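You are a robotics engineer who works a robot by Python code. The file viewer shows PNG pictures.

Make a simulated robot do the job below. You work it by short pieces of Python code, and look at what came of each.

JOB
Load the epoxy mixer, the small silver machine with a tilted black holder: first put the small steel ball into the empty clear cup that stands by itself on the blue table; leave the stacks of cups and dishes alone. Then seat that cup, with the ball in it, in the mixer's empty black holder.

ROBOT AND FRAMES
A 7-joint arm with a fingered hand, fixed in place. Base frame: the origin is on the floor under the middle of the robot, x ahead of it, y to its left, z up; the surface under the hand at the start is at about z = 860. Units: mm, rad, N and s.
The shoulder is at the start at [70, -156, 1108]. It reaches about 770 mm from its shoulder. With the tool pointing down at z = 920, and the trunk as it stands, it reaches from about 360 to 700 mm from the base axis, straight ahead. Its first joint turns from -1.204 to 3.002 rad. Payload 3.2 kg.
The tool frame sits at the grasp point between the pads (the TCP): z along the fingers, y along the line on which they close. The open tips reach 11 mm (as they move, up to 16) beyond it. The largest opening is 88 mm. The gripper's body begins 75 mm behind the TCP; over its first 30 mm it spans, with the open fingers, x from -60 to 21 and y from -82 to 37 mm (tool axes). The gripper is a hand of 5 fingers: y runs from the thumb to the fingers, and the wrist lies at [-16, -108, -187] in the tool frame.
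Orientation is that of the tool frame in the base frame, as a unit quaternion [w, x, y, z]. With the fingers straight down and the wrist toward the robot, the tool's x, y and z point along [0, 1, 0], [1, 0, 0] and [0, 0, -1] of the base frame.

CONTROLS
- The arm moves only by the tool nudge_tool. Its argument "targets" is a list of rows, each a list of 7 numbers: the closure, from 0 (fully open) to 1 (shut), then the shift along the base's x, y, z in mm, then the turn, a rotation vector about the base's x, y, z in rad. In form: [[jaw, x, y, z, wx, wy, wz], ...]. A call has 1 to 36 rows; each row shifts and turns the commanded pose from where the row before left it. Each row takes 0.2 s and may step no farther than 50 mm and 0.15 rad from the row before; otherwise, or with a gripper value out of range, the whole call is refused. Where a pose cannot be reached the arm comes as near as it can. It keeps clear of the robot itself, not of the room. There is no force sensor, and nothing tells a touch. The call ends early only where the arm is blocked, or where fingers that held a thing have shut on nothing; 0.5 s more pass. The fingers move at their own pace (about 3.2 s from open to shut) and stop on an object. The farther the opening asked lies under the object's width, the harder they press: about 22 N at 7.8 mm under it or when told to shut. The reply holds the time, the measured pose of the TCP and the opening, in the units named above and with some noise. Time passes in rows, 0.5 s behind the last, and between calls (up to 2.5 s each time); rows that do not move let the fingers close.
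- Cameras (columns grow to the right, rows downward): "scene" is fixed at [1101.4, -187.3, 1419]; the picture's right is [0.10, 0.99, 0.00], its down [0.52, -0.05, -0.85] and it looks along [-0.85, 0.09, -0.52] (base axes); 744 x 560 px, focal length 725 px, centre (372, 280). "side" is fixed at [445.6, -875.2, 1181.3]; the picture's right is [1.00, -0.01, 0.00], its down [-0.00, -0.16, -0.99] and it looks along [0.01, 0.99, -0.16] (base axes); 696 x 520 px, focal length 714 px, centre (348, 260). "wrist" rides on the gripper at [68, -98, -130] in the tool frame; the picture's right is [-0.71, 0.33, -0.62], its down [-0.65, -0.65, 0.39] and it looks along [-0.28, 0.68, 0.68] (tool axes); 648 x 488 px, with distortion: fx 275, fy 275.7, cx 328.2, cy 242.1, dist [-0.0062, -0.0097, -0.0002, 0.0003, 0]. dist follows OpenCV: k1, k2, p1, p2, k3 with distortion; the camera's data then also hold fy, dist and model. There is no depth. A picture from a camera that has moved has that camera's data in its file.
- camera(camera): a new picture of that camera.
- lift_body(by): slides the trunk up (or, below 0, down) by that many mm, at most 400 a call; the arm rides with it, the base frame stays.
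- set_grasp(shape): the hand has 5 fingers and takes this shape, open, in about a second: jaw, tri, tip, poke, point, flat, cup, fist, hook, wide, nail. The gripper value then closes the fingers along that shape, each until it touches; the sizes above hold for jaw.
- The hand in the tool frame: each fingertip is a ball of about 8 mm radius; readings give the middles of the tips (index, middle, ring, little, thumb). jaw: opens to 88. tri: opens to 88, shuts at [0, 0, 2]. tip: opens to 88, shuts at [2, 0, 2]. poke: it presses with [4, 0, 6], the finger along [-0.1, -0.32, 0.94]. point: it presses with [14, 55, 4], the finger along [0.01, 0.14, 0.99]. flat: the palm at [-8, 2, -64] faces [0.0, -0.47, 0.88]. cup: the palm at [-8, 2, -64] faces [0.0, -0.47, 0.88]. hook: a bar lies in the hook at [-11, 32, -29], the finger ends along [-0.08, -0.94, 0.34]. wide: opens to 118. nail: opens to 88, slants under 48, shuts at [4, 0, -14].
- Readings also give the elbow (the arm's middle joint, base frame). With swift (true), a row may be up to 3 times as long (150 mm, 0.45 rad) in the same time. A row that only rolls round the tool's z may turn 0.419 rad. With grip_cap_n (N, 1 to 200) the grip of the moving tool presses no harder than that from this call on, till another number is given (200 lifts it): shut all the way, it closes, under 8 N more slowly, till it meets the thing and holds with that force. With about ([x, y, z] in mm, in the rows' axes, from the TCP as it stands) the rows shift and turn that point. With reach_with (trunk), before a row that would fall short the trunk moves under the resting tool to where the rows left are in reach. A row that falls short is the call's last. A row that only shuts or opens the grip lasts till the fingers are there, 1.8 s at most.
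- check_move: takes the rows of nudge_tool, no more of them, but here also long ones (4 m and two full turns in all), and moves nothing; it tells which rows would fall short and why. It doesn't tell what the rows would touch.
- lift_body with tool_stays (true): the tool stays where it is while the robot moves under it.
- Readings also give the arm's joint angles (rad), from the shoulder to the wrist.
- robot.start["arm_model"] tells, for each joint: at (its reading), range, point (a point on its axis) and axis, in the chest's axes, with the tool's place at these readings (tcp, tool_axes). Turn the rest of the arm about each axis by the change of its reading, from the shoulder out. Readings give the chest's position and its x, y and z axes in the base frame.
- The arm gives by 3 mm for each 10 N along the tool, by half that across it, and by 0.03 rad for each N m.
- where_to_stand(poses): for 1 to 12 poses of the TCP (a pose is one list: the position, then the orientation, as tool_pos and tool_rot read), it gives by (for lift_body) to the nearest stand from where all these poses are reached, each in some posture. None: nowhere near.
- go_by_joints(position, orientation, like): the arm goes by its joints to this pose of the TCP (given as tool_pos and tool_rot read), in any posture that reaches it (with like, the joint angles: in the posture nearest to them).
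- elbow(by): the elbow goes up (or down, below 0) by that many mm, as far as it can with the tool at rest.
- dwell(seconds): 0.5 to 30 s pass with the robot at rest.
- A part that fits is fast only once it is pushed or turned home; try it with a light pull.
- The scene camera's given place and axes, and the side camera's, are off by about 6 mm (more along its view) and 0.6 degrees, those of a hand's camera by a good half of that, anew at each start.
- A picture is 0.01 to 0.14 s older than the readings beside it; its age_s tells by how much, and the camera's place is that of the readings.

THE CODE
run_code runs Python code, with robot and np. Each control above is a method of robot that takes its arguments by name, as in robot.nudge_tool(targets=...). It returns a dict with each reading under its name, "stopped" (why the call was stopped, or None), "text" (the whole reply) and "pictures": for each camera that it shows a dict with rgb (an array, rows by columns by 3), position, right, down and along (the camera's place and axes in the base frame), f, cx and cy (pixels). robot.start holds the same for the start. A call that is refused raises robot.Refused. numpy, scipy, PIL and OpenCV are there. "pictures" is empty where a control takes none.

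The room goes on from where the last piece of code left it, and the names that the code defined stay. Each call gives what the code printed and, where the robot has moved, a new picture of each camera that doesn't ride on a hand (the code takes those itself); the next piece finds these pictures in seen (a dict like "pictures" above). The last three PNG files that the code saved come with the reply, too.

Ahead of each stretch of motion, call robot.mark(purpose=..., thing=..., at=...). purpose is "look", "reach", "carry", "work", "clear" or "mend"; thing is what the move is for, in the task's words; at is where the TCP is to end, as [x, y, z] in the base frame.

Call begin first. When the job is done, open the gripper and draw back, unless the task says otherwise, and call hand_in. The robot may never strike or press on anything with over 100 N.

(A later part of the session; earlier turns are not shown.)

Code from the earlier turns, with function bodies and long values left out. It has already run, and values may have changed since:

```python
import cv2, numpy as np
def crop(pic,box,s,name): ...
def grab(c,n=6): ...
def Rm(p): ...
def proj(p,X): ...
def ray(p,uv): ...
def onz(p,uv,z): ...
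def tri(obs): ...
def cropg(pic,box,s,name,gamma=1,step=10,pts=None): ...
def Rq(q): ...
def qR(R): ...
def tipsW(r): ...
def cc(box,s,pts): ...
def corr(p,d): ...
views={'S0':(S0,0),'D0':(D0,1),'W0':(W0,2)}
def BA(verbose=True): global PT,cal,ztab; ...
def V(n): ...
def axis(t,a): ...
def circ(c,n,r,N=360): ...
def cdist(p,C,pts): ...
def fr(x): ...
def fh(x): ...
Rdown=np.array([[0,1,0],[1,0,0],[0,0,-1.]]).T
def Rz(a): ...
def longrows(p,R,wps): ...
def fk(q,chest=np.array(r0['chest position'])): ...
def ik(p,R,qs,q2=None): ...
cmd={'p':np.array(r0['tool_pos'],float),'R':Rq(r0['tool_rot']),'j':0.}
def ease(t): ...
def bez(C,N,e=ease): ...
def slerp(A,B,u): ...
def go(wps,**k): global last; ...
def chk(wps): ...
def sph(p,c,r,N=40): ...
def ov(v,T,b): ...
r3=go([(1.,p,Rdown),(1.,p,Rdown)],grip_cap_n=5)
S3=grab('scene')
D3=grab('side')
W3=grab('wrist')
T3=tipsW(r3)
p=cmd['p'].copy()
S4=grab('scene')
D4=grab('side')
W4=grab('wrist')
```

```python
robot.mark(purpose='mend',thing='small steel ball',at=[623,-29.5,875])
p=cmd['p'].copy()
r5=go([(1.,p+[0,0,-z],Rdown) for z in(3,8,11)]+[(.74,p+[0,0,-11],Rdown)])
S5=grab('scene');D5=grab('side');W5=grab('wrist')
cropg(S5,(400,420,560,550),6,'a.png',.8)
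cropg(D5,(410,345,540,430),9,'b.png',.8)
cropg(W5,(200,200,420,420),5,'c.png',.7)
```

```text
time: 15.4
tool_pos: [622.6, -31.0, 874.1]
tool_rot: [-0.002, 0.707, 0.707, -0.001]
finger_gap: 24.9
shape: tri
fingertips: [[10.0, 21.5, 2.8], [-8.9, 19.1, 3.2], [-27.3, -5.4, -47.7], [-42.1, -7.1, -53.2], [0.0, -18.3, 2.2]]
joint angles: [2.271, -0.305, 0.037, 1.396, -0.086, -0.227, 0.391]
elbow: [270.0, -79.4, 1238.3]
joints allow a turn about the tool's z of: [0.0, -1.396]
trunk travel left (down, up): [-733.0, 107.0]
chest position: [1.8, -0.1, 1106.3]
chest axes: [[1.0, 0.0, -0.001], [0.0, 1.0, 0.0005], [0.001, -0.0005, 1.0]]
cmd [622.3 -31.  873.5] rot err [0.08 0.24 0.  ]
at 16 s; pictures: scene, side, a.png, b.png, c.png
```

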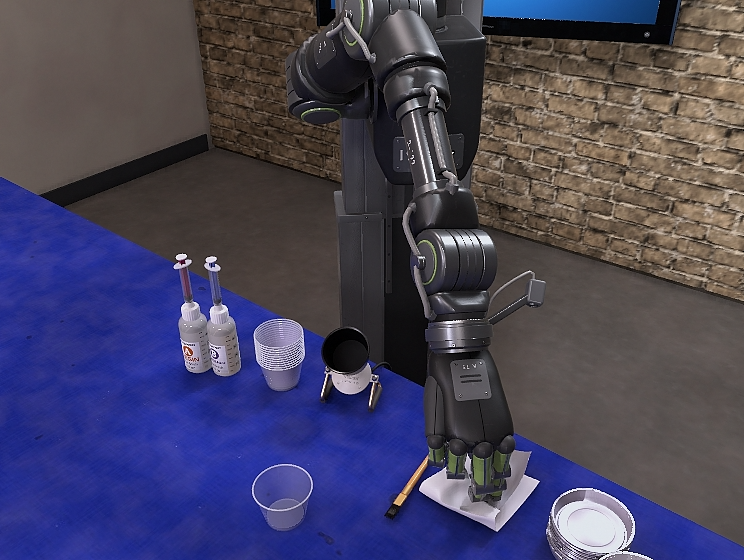

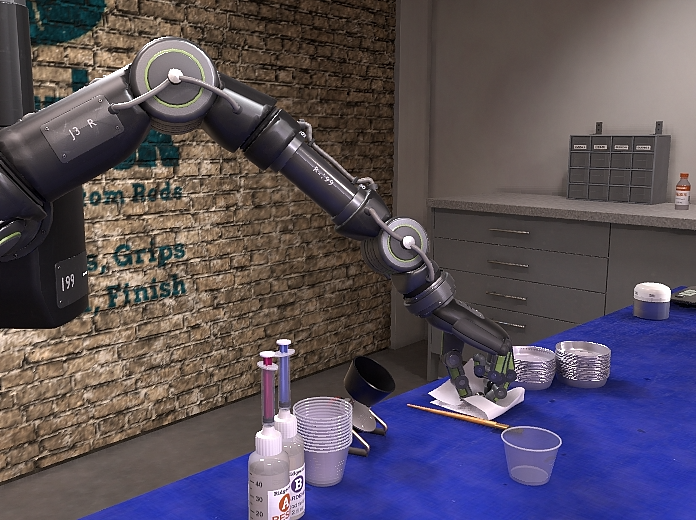

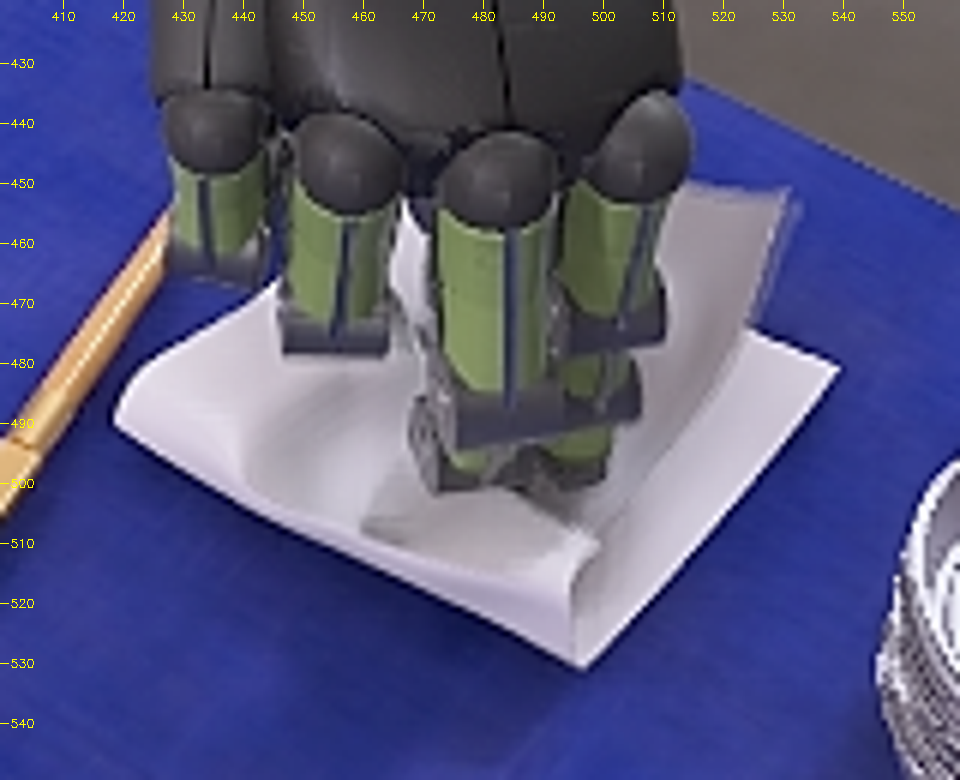

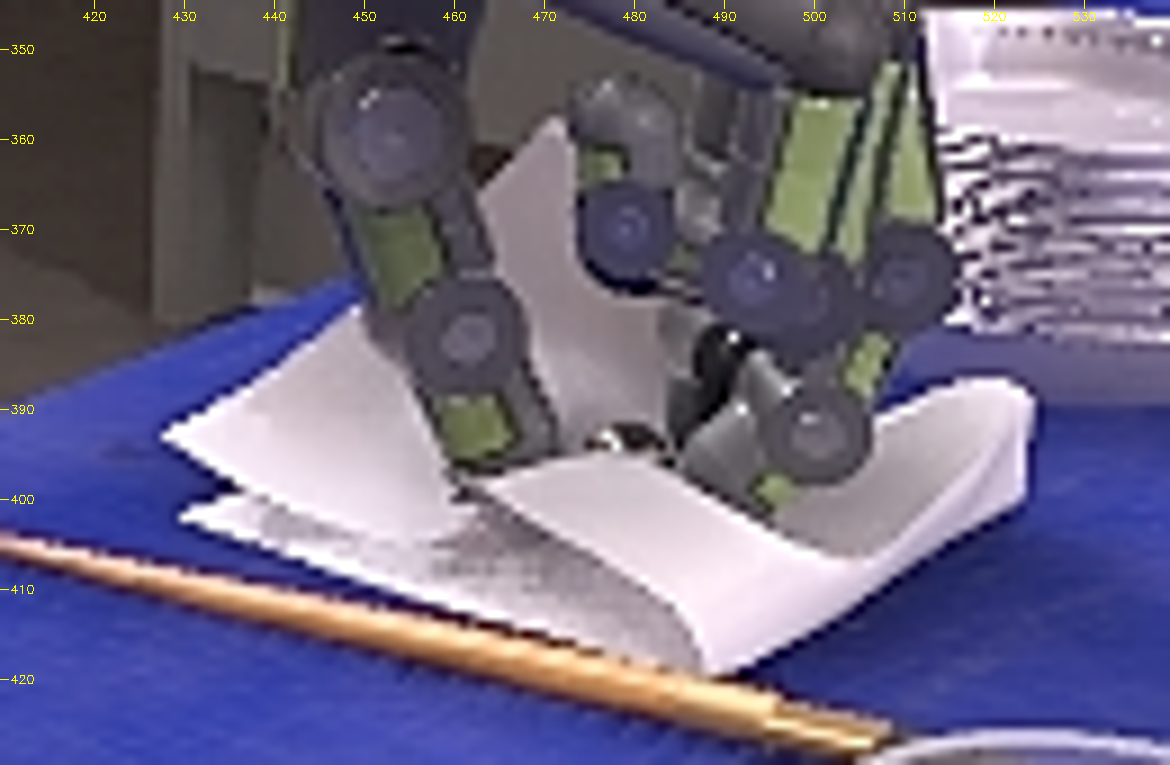

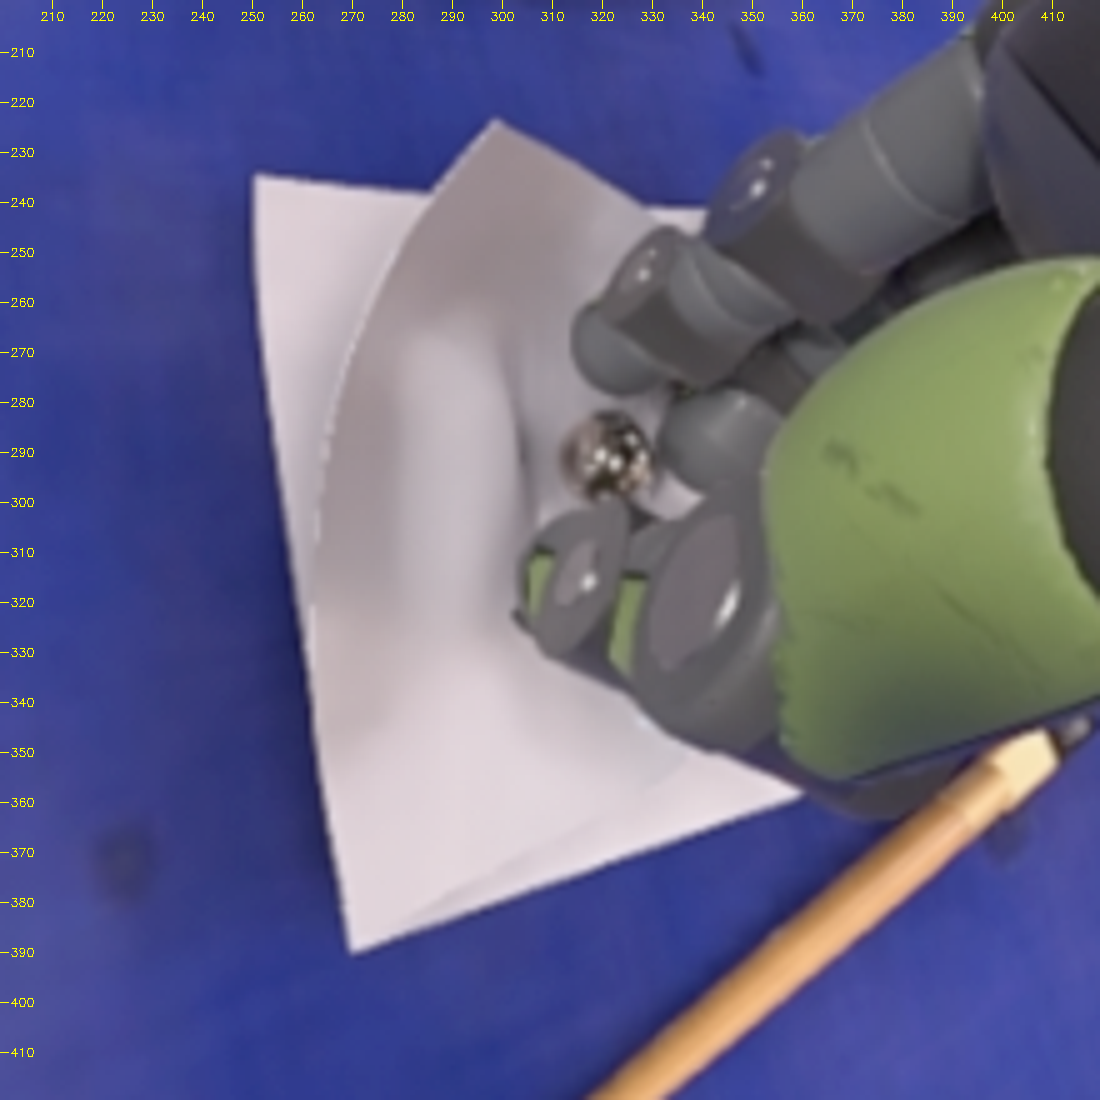

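```python
S5=grab('scene');D5=grab('side');W5=grab('wrist')
views.update(S5=(S5,0),D5=(D5,1),W5=(W5,2))
b5,e=tri([(V('W5'),(320.8,291)),(V('D5'),(479.3,396.5))]);print(b5,e)
T5=tipsW(r5);print(T5)
cropg(S5,(400,420,560,550),6,'a.png',.8)
cropg(D5,(410,345,540,430),9,'b.png',.8,pts=ov('D5',T5[[0,1,4]],b5))
cropg(W5,(270,230,380,350),9,'c.png',.7,pts=ov('W5',T5[[0,1,4]],b5))
```

```text
[626.51 -26.9  868.05] [array([-0.7,  0.9]), array([ 0.5, -0.3])]
[[644.09 -21.   871.22]
 [641.69 -39.9  870.81]
 [617.4  -58.37 921.78]
 [615.73 -73.18 927.27]
 [604.29 -31.   871.98]]
at 16 s; pictures: a.png, b.png, c.png
```

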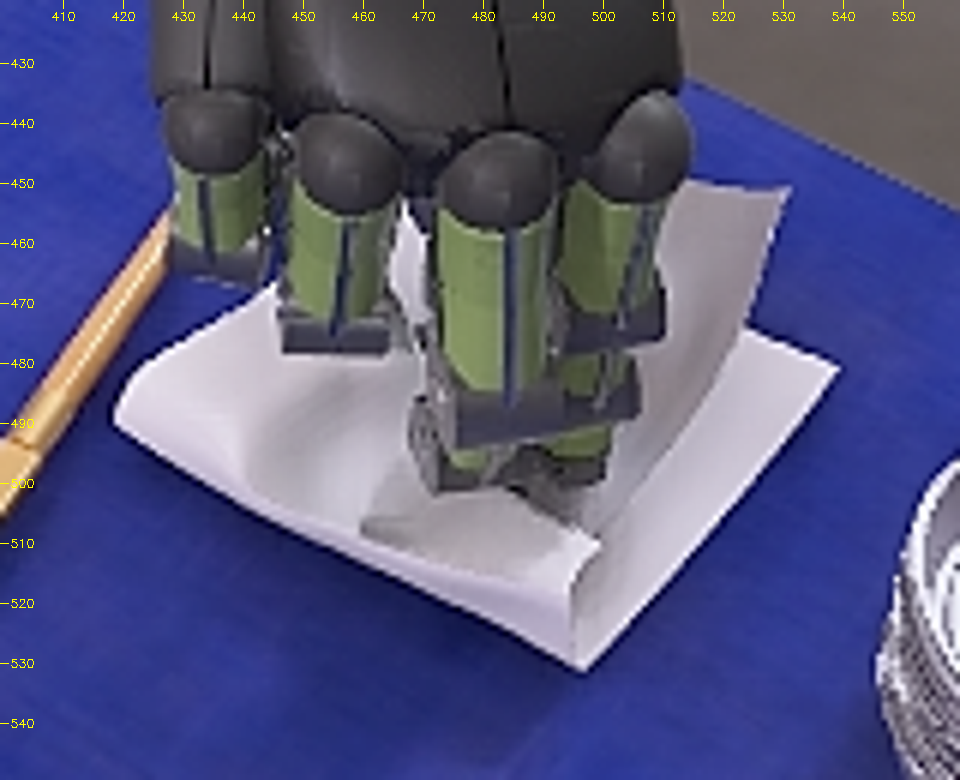

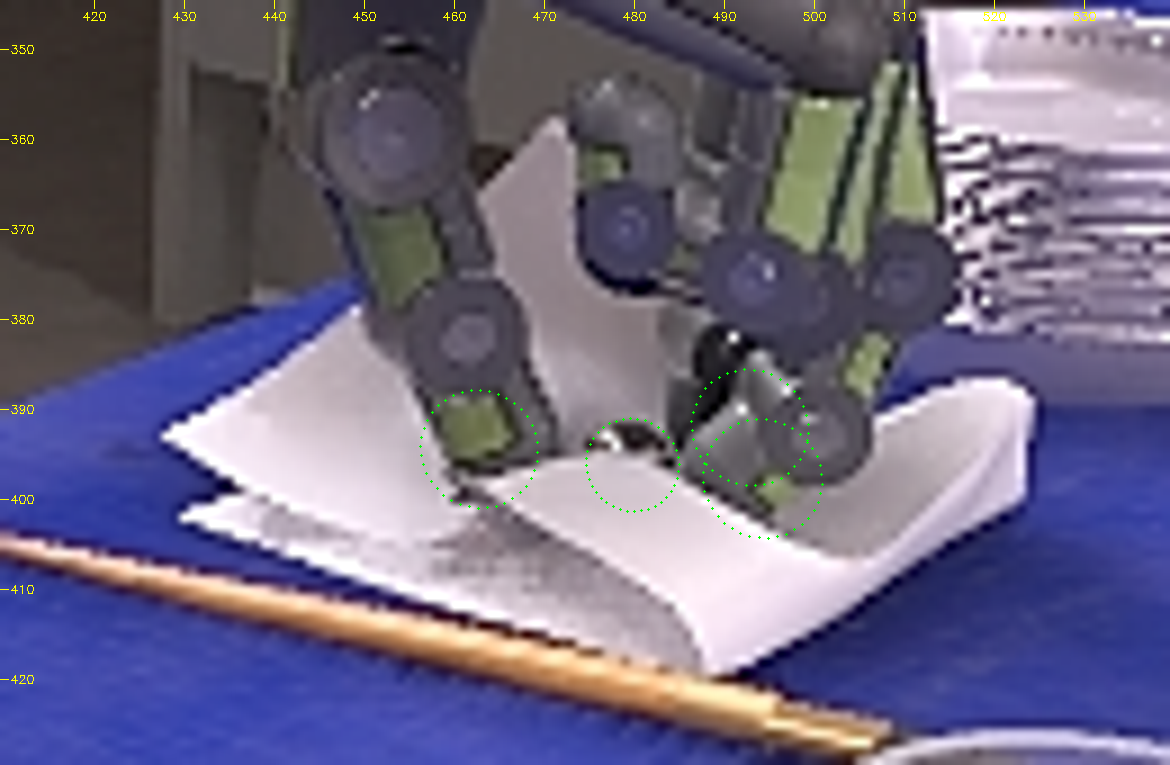

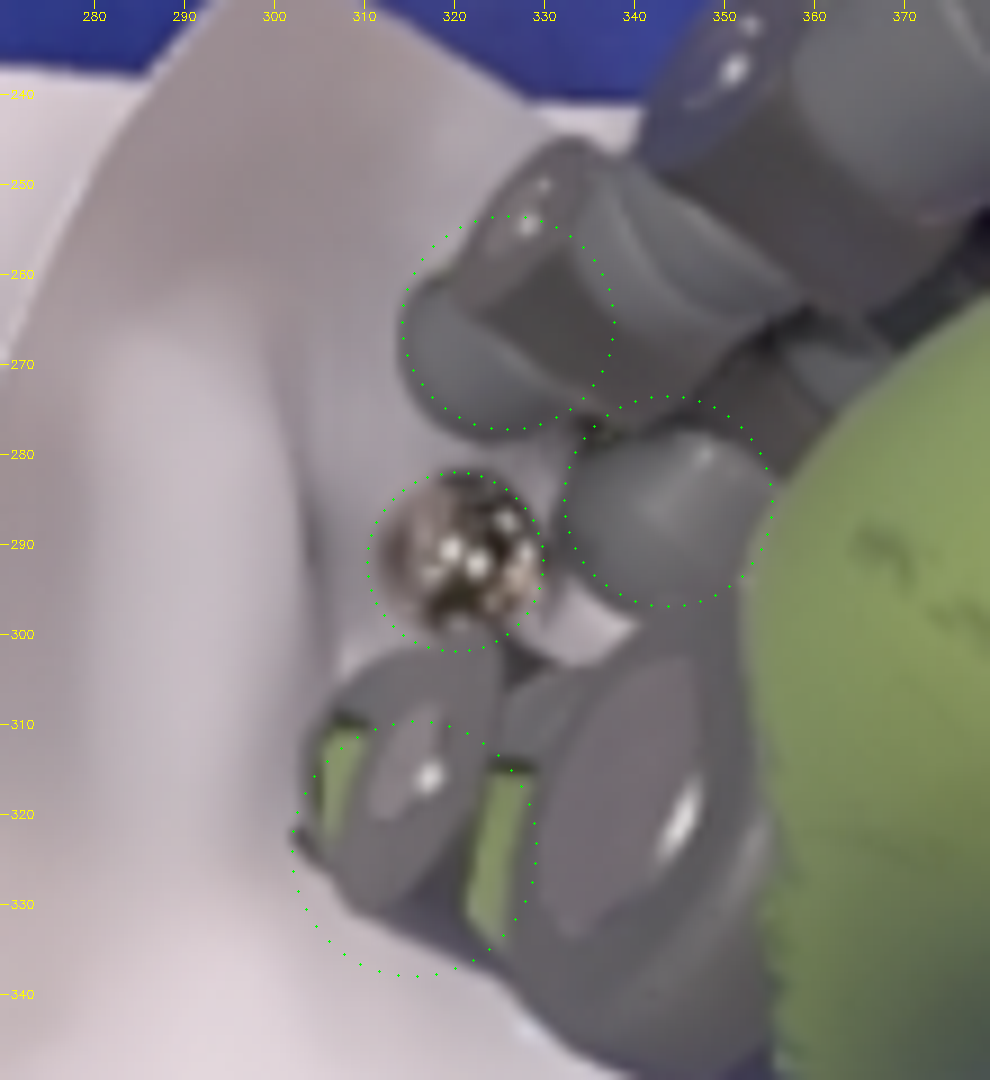

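```python
robot.mark(purpose='mend',thing='small steel ball',at=[625,-27,882])
p=cmd['p'].copy()
r6=go([(.69,p+[0,0,.5],Rdown),(.66,p+[0,0,2],Rdown),(.66,p+[.7,1,5],Rdown),(.66,p+[2,2.5,7.5],Rdown),(.66,p+[2.5,3,8],Rdown)])
grab('scene');S6=grab('scene');D6=grab('side');W6=grab('wrist')
views.update(S6=(S6,0),D6=(D6,1),W6=(W6,2))
cropg(S6,(400,420,560,550),6,'a.png',.8)
cropg(D6,(410,345,540,430),9,'b.png',.8)
cropg(W6,(200,200,420,420),5,'c.png',.7)
```

```text
time: 18.0
tool_pos: [625.7, -27.0, 880.4]
tool_rot: [-0.002, 0.708, 0.707, -0.001]
finger_gap: 27.5
shape: tri
fingertips: [[8.5, 18.7, 3.4], [-9.4, 21.7, 2.7], [-27.9, -4.2, -46.5], [-42.1, -7.1, -53.2], [0.1, -24.1, 2.2]]
joint angles: [2.281, -0.307, 0.04, 1.381, -0.084, -0.255, 0.391]
elbow: [270.2, -80.3, 1238.3]
joints allow a turn about the tool's z of: [0.0, -1.222]
trunk travel left (down, up): [-733.0, 107.0]
chest position: [1.9, 0.0, 1106.3]
chest axes: [[1.0, 0.0, -0.0011], [0.0, 1.0, 0.0005], [0.0011, -0.0005, 1.0]]
cmd [624.8 -28.  881.5] rot err [ 0.08  0.24 -0.08]
at 18 s; pictures: scene, side, a.png, b.png, c.png
```

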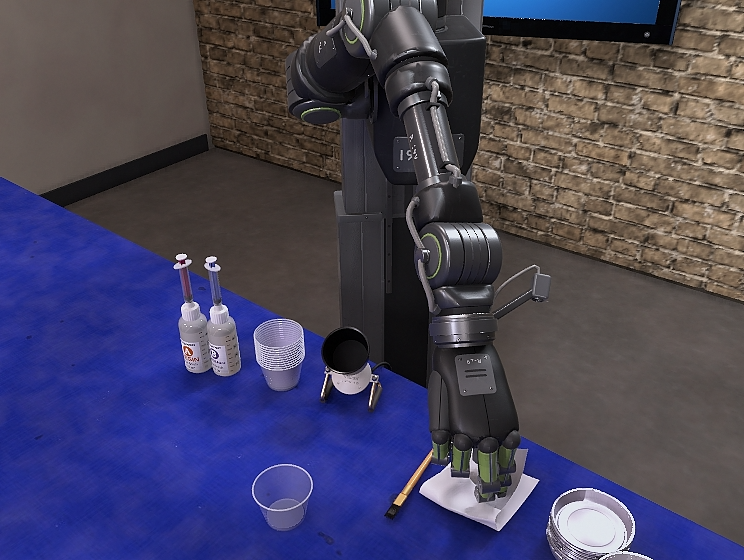

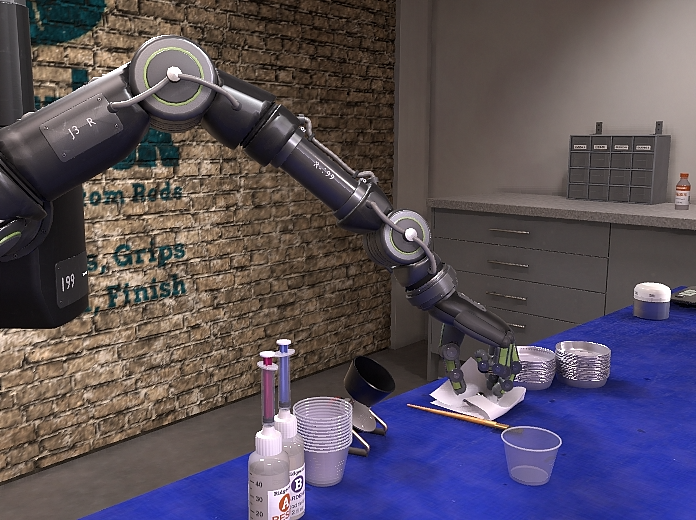

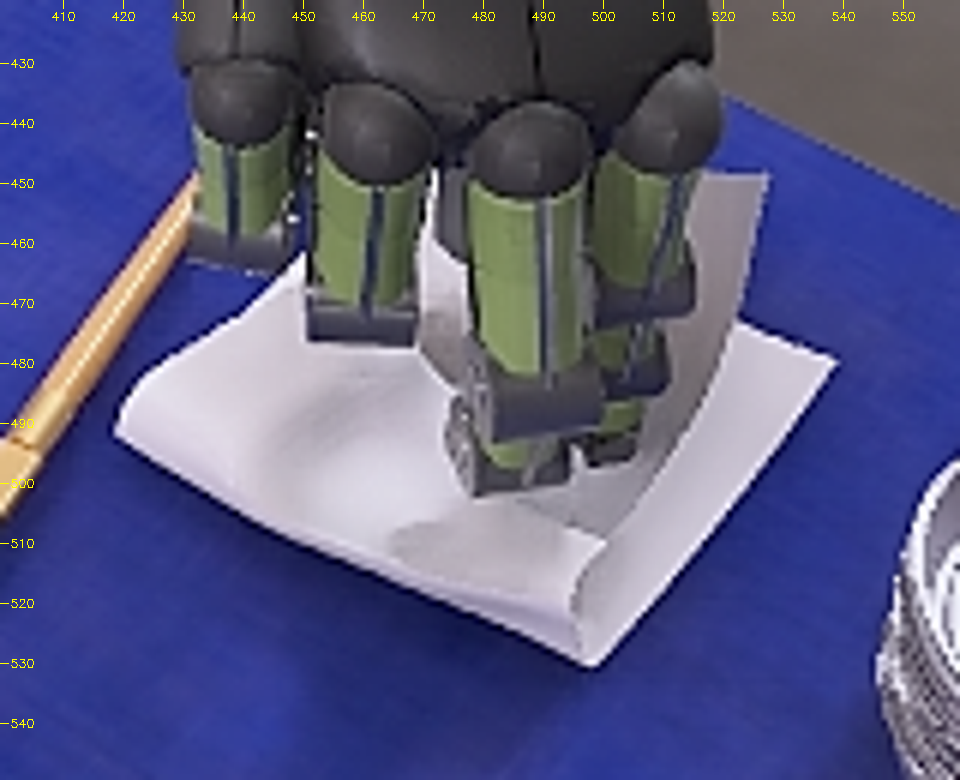

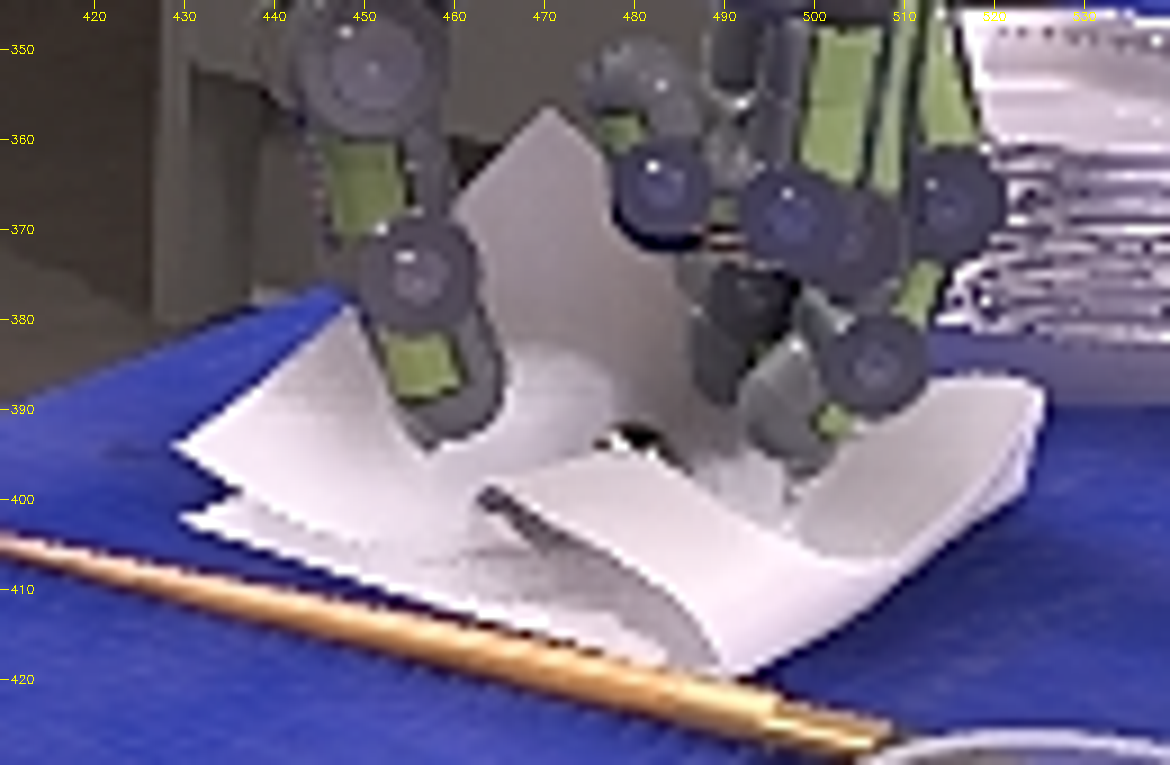

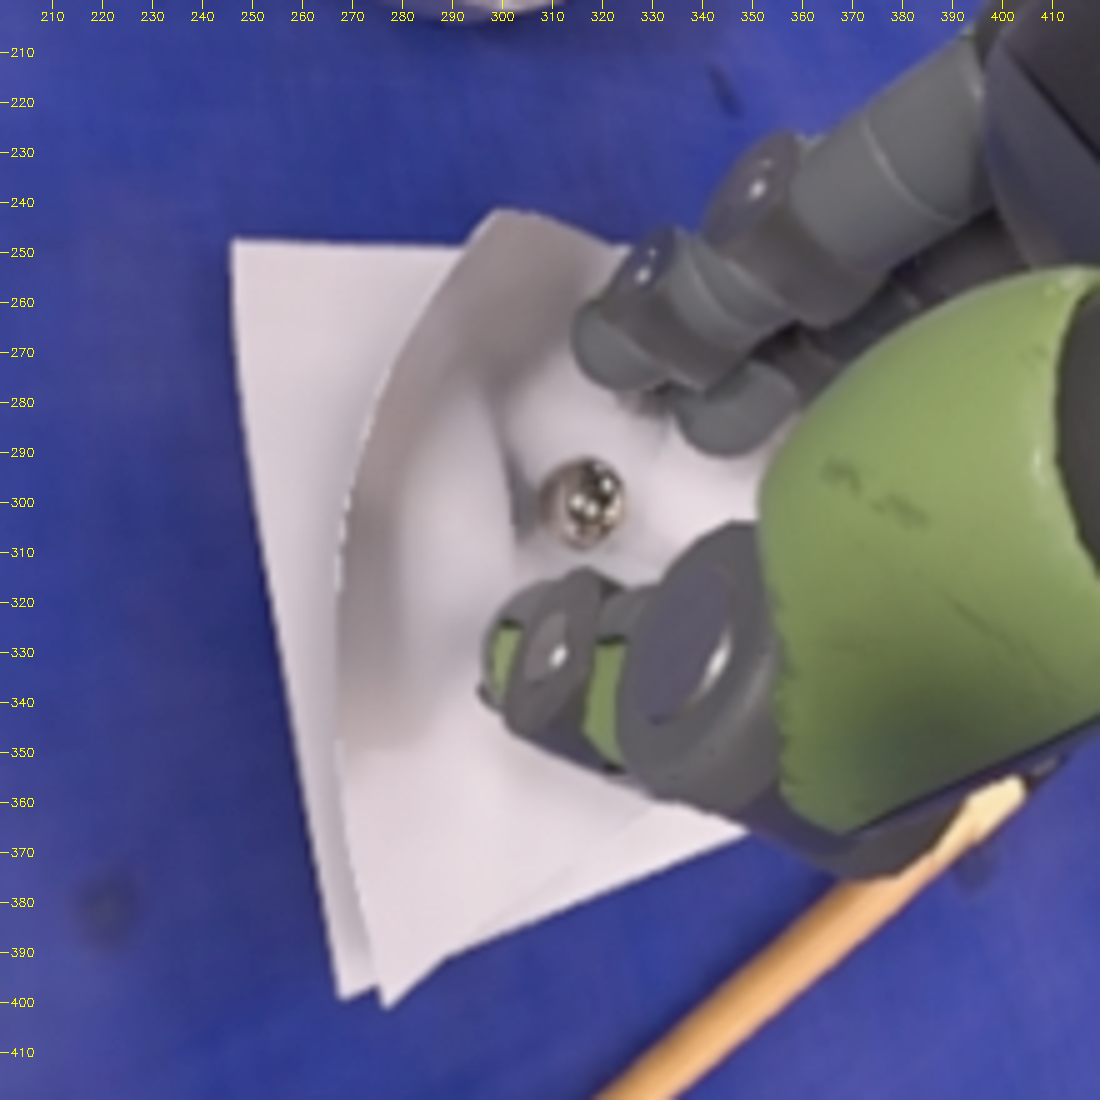

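```python
b6,e=tri([(V('W6'),(315.8,300.2)),(V('D6'),(479.3,396.7))]);print(b6,e)
robot.mark(purpose='mend',thing='small steel ball',at=[625.5,-27,875])
p=cmd['p'].copy()
r7=go([(.73,p+[0,0,-.2],Rdown),(.79,p+[0,0,-.5],Rdown),(.83,p+[0,0,-1.2],Rdown),(.83,p+[0,0,-3],Rdown),(.83,p+[0,0,-5.5],Rdown),(.83,p+[0,0,-7],Rdown)])
D7=grab('side');W7=grab('wrist')
views.update(D7=(D7,1),W7=(W7,2));T7=tipsW(r7);print(T7)
cropg(D7,(410,345,540,430),9,'b.png',.8,pts=ov('D7',T7[[0,1,4]],b6))
cropg(W7,(270,230,380,350),9,'c.png',.7,pts=ov('W7',T7[[0,1,4]],b6))
```

```text
[626.23 -27.03 867.63] [array([-0.4,  0.5]), array([ 0.3, -0.2])]
time: 20.8
tool_pos: [624.8, -27.9, 875.7]
tool_rot: [-0.002, 0.707, 0.707, -0.001]
finger_gap: 12.7
shape: tri
fingertips: [[8.8, 12.0, 2.0], [-8.3, 14.7, 3.4], [-27.7, -4.1, -48.1], [-42.2, -6.1, -53.0], [0.6, -17.2, 2.8]]
joint angles: [2.265, -0.311, 0.035, 1.377, -0.084, -0.239, 0.393]
elbow: [272.4, -77.6, 1237.2]
joints allow a turn about the tool's z of: [0.0, -1.222]
trunk travel left (down, up): [-733.0, 107.0]
chest position: [1.9, -0.1, 1106.3]
chest axes: [[1.0, 0.0, -0.0011], [0.0, 1.0, 0.0005], [0.0011, -0.0005, 1.0]]
cmd [624.8 -28.  874.5] rot err [0.08 0.24 0.  ]
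[[636.79 -19.1  873.66]
 [639.49 -36.2  872.23]
 [620.9  -55.67 923.78]
 [618.92 -70.17 928.67]
 [607.59 -27.3  872.97]]
at 21 s; pictures: scene, side, b.png, c.png
```

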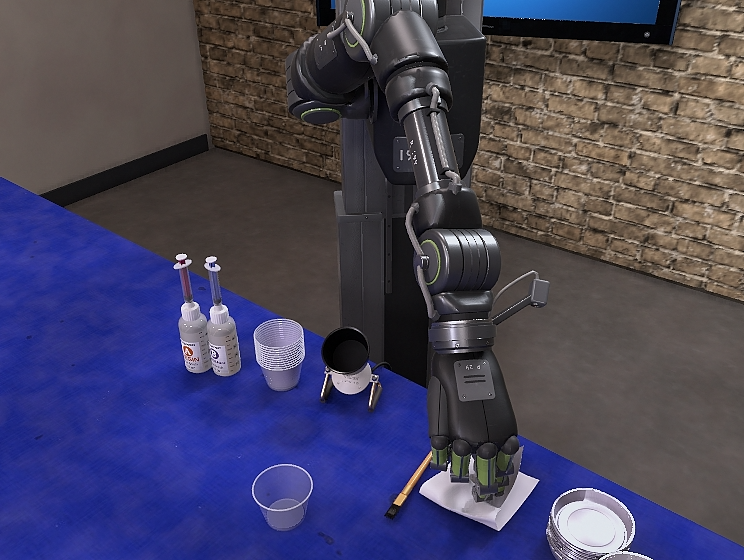

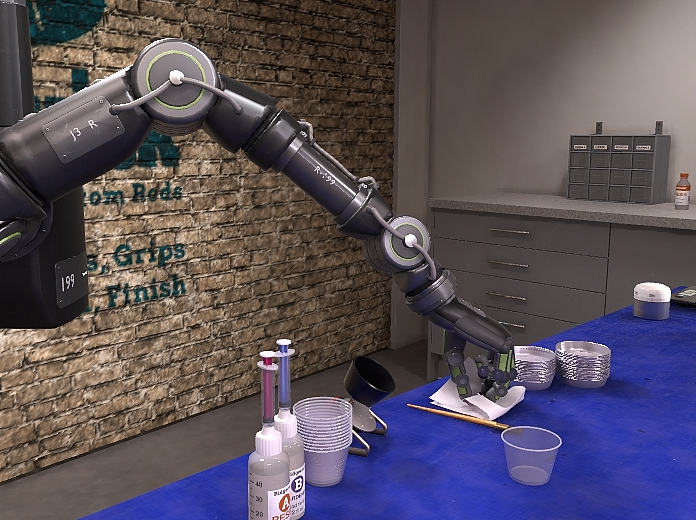

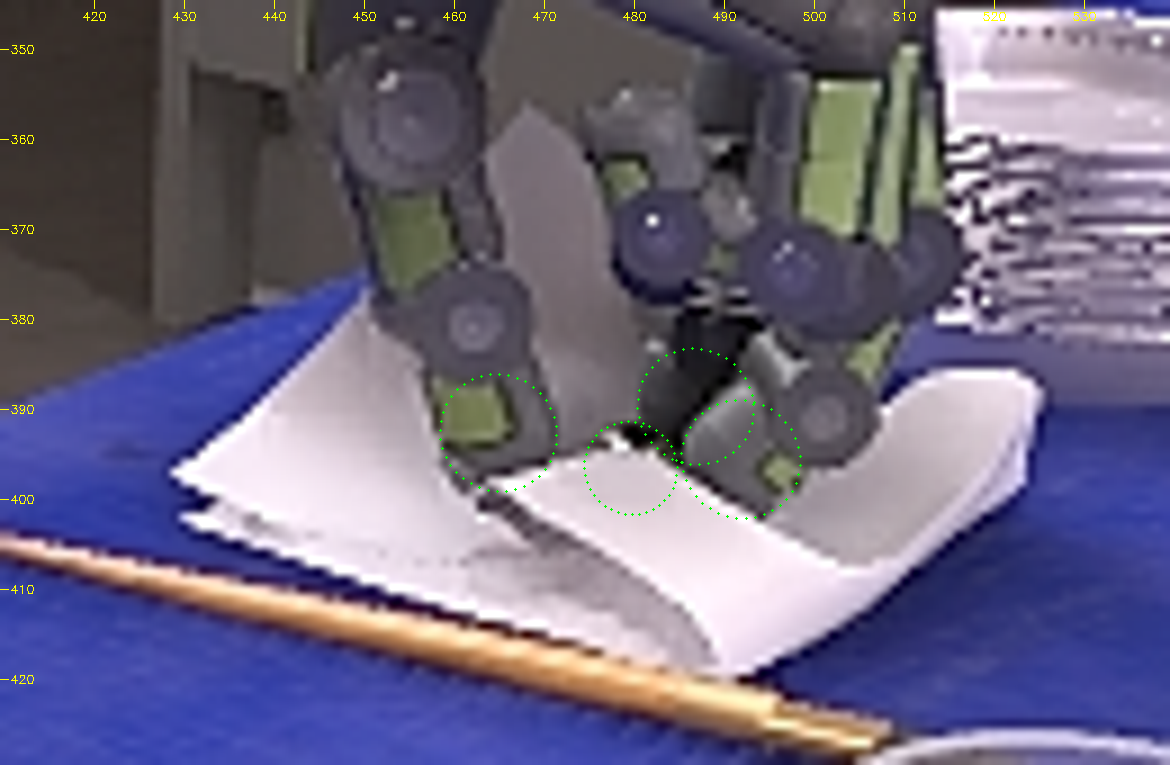

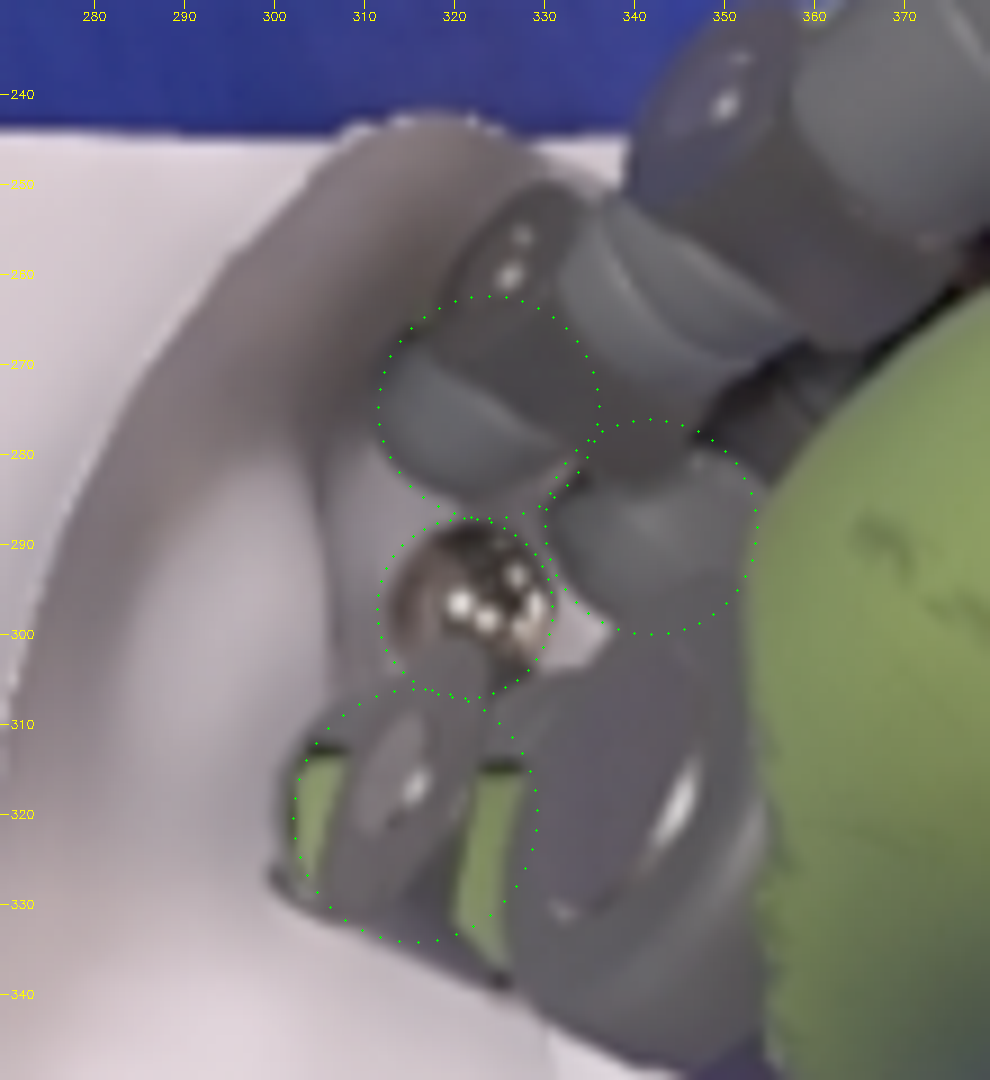

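```python
p=cmd['p'].copy()+[.5,0,-.8]
r8=go([(.87,p,Rdown),(.96,p,Rdown),(.96,p,Rdown)],grip_cap_n=4)
D8=grab('side');W8=grab('wrist')
views.update(D8=(D8,1),W8=(W8,2));T8=tipsW(r8);print(T8,np.linalg.norm(T8-b6,axis=1),np.linalg.norm(T8[:2]-T8[4],axis=1))
cropg(D8,(410,345,540,430),9,'b.png',.8,pts=ov('D8',T8[[0,1,4]],b6))
cropg(W8,(270,230,380,350),9,'c.png',.7,pts=ov('W8',T8[[0,1,4]],b6))
```

```text
time: 22.3
tool_pos: [625.2, -27.7, 875.0]
tool_rot: [-0.002, 0.707, 0.707, -0.001]
finger_gap: 4.0
shape: tri
fingertips: [[9.0, 6.7, 1.7], [-9.1, 12.2, 2.5], [-28.0, -5.0, -52.6], [-41.9, -6.5, -58.4], [0.3, -9.6, 2.2]]
joint angles: [2.262, -0.312, 0.033, 1.375, -0.082, -0.239, 0.394]
elbow: [268.0, -79.1, 1237.6]
joints allow a turn about the tool's z of: [0.0, -1.222]
trunk travel left (down, up): [-733.0, 107.0]
chest position: [1.7, -0.1, 1106.3]
chest axes: [[1.0, 0.0, -0.0009], [0.0, 1.0, 0.0005], [0.0009, -0.0005, 1.0]]
cmd [625.3 -28.  873.7] rot err [0.08 0.24 0.  ]
[[631.89 -18.7  873.28]
 [637.39 -36.8  872.44]
 [620.42 -55.77 927.58]
 [618.95 -69.68 933.37]
 [615.59 -27.4  872.84]] [11.56 15.59 66.74 78.7  11.85] [18.48 23.74]
at 22 s; pictures: scene, side, b.png, c.png
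```

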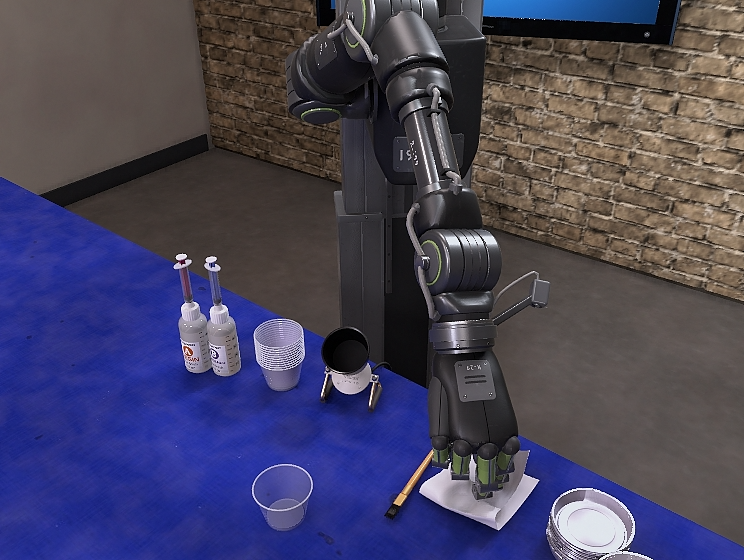

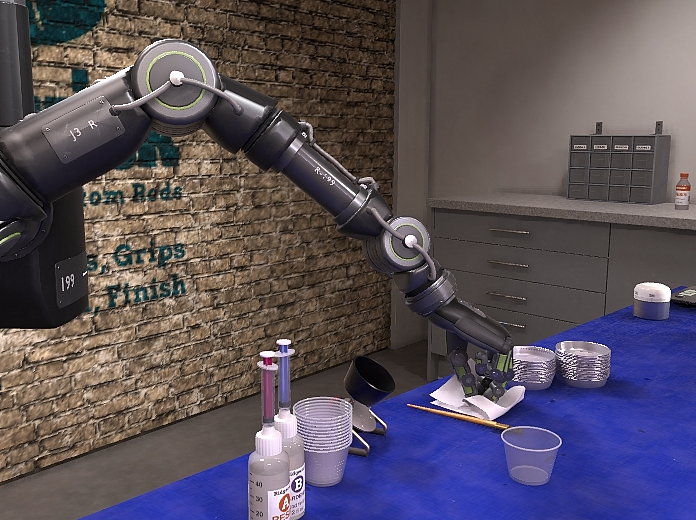

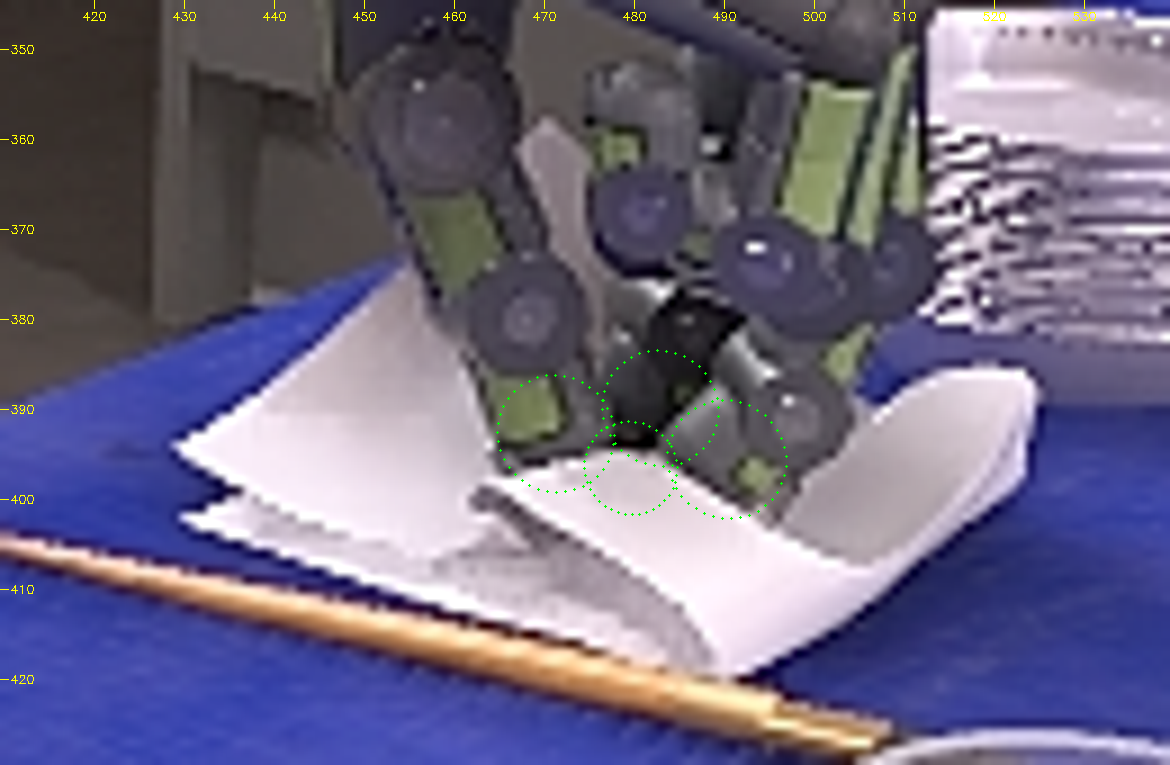

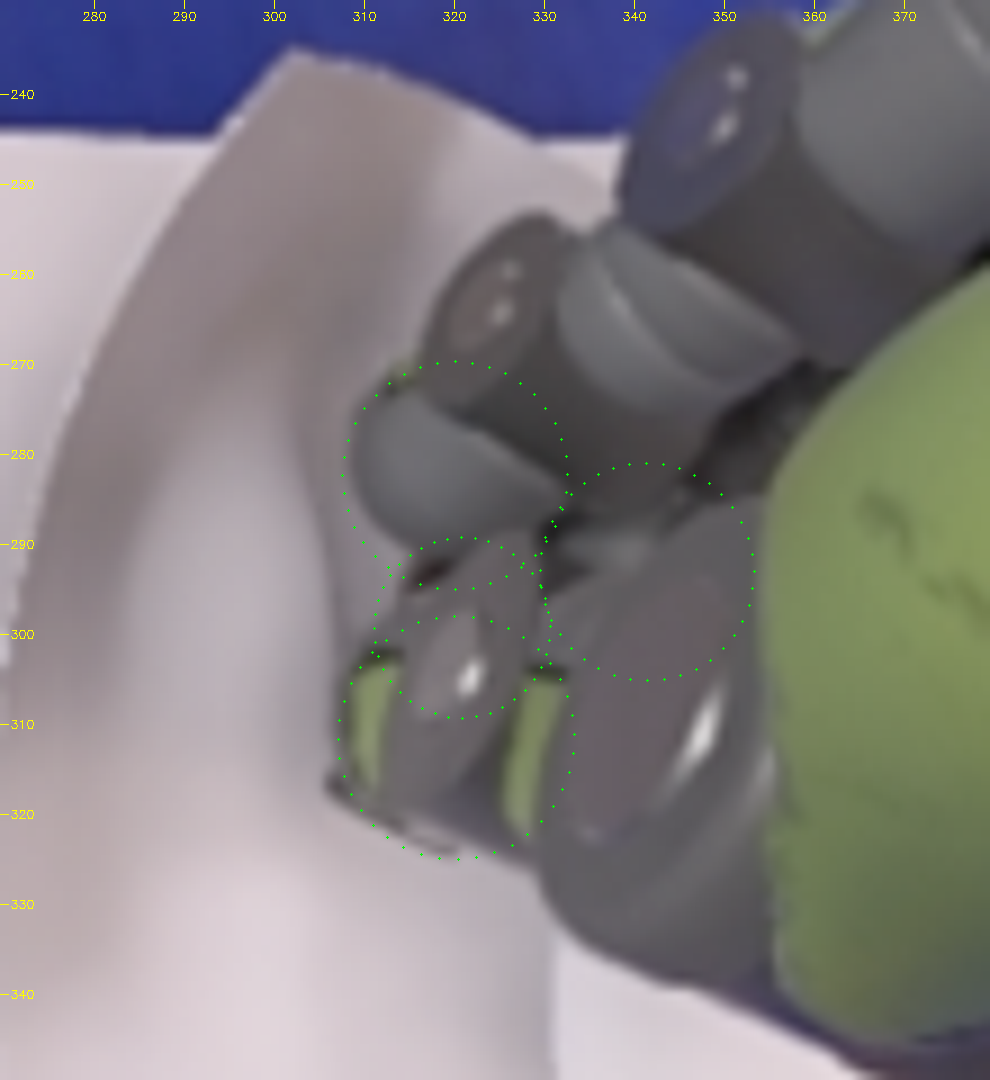

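```python
robot.mark(purpose='carry',thing='small steel ball',at=[635,-226,895])
p=cmd['p'].copy()
r9=go([(.96,p+[0,0,z],Rdown) for z in(2,6,12,17,20)])
S9=grab('scene');D9=grab('side');W9=grab('wrist')
views.update(S9=(S9,0),D9=(D9,1),W9=(W9,2));T9=tipsW(r9)
cropg(S9,(400,420,560,550),6,'a.png',.8)
cropg(D9,(410,335,540,430),9,'b.png',.7)
cropg(W9,(260,230,380,350),8,'c.png',.7)
```

```text
time: 23.6
tool_pos: [626.1, -27.0, 894.6]
tool_rot: [-0.002, 0.707, 0.707, -0.001]
finger_gap: 4.0
shape: tri
fingertips: [[9.1, 10.2, 0.9], [-9.0, 8.3, 3.2], [-28.5, -3.9, -46.8], [-41.7, -6.2, -53.3], [0.4, -10.0, 2.1]]
joint angles: [2.307, -0.298, 0.051, 1.379, -0.084, -0.281, 0.382]
elbow: [264.4, -80.5, 1246.4]
joints allow a turn about the tool's z of: [0.0, -1.222]
trunk travel left (down, up): [-733.0, 107.0]
chest position: [1.8, -0.1, 1106.3]
chest axes: [[1.0, 0.0, -0.001], [0.0, 1.0, 0.0006], [0.001, -0.0006, 1.0]]
cmd [625.3 -28.  893.7] rot err [0.08 0.24 0.  ]
at 24 s; pictures: scene, side, a.png, b.png, c.png
```

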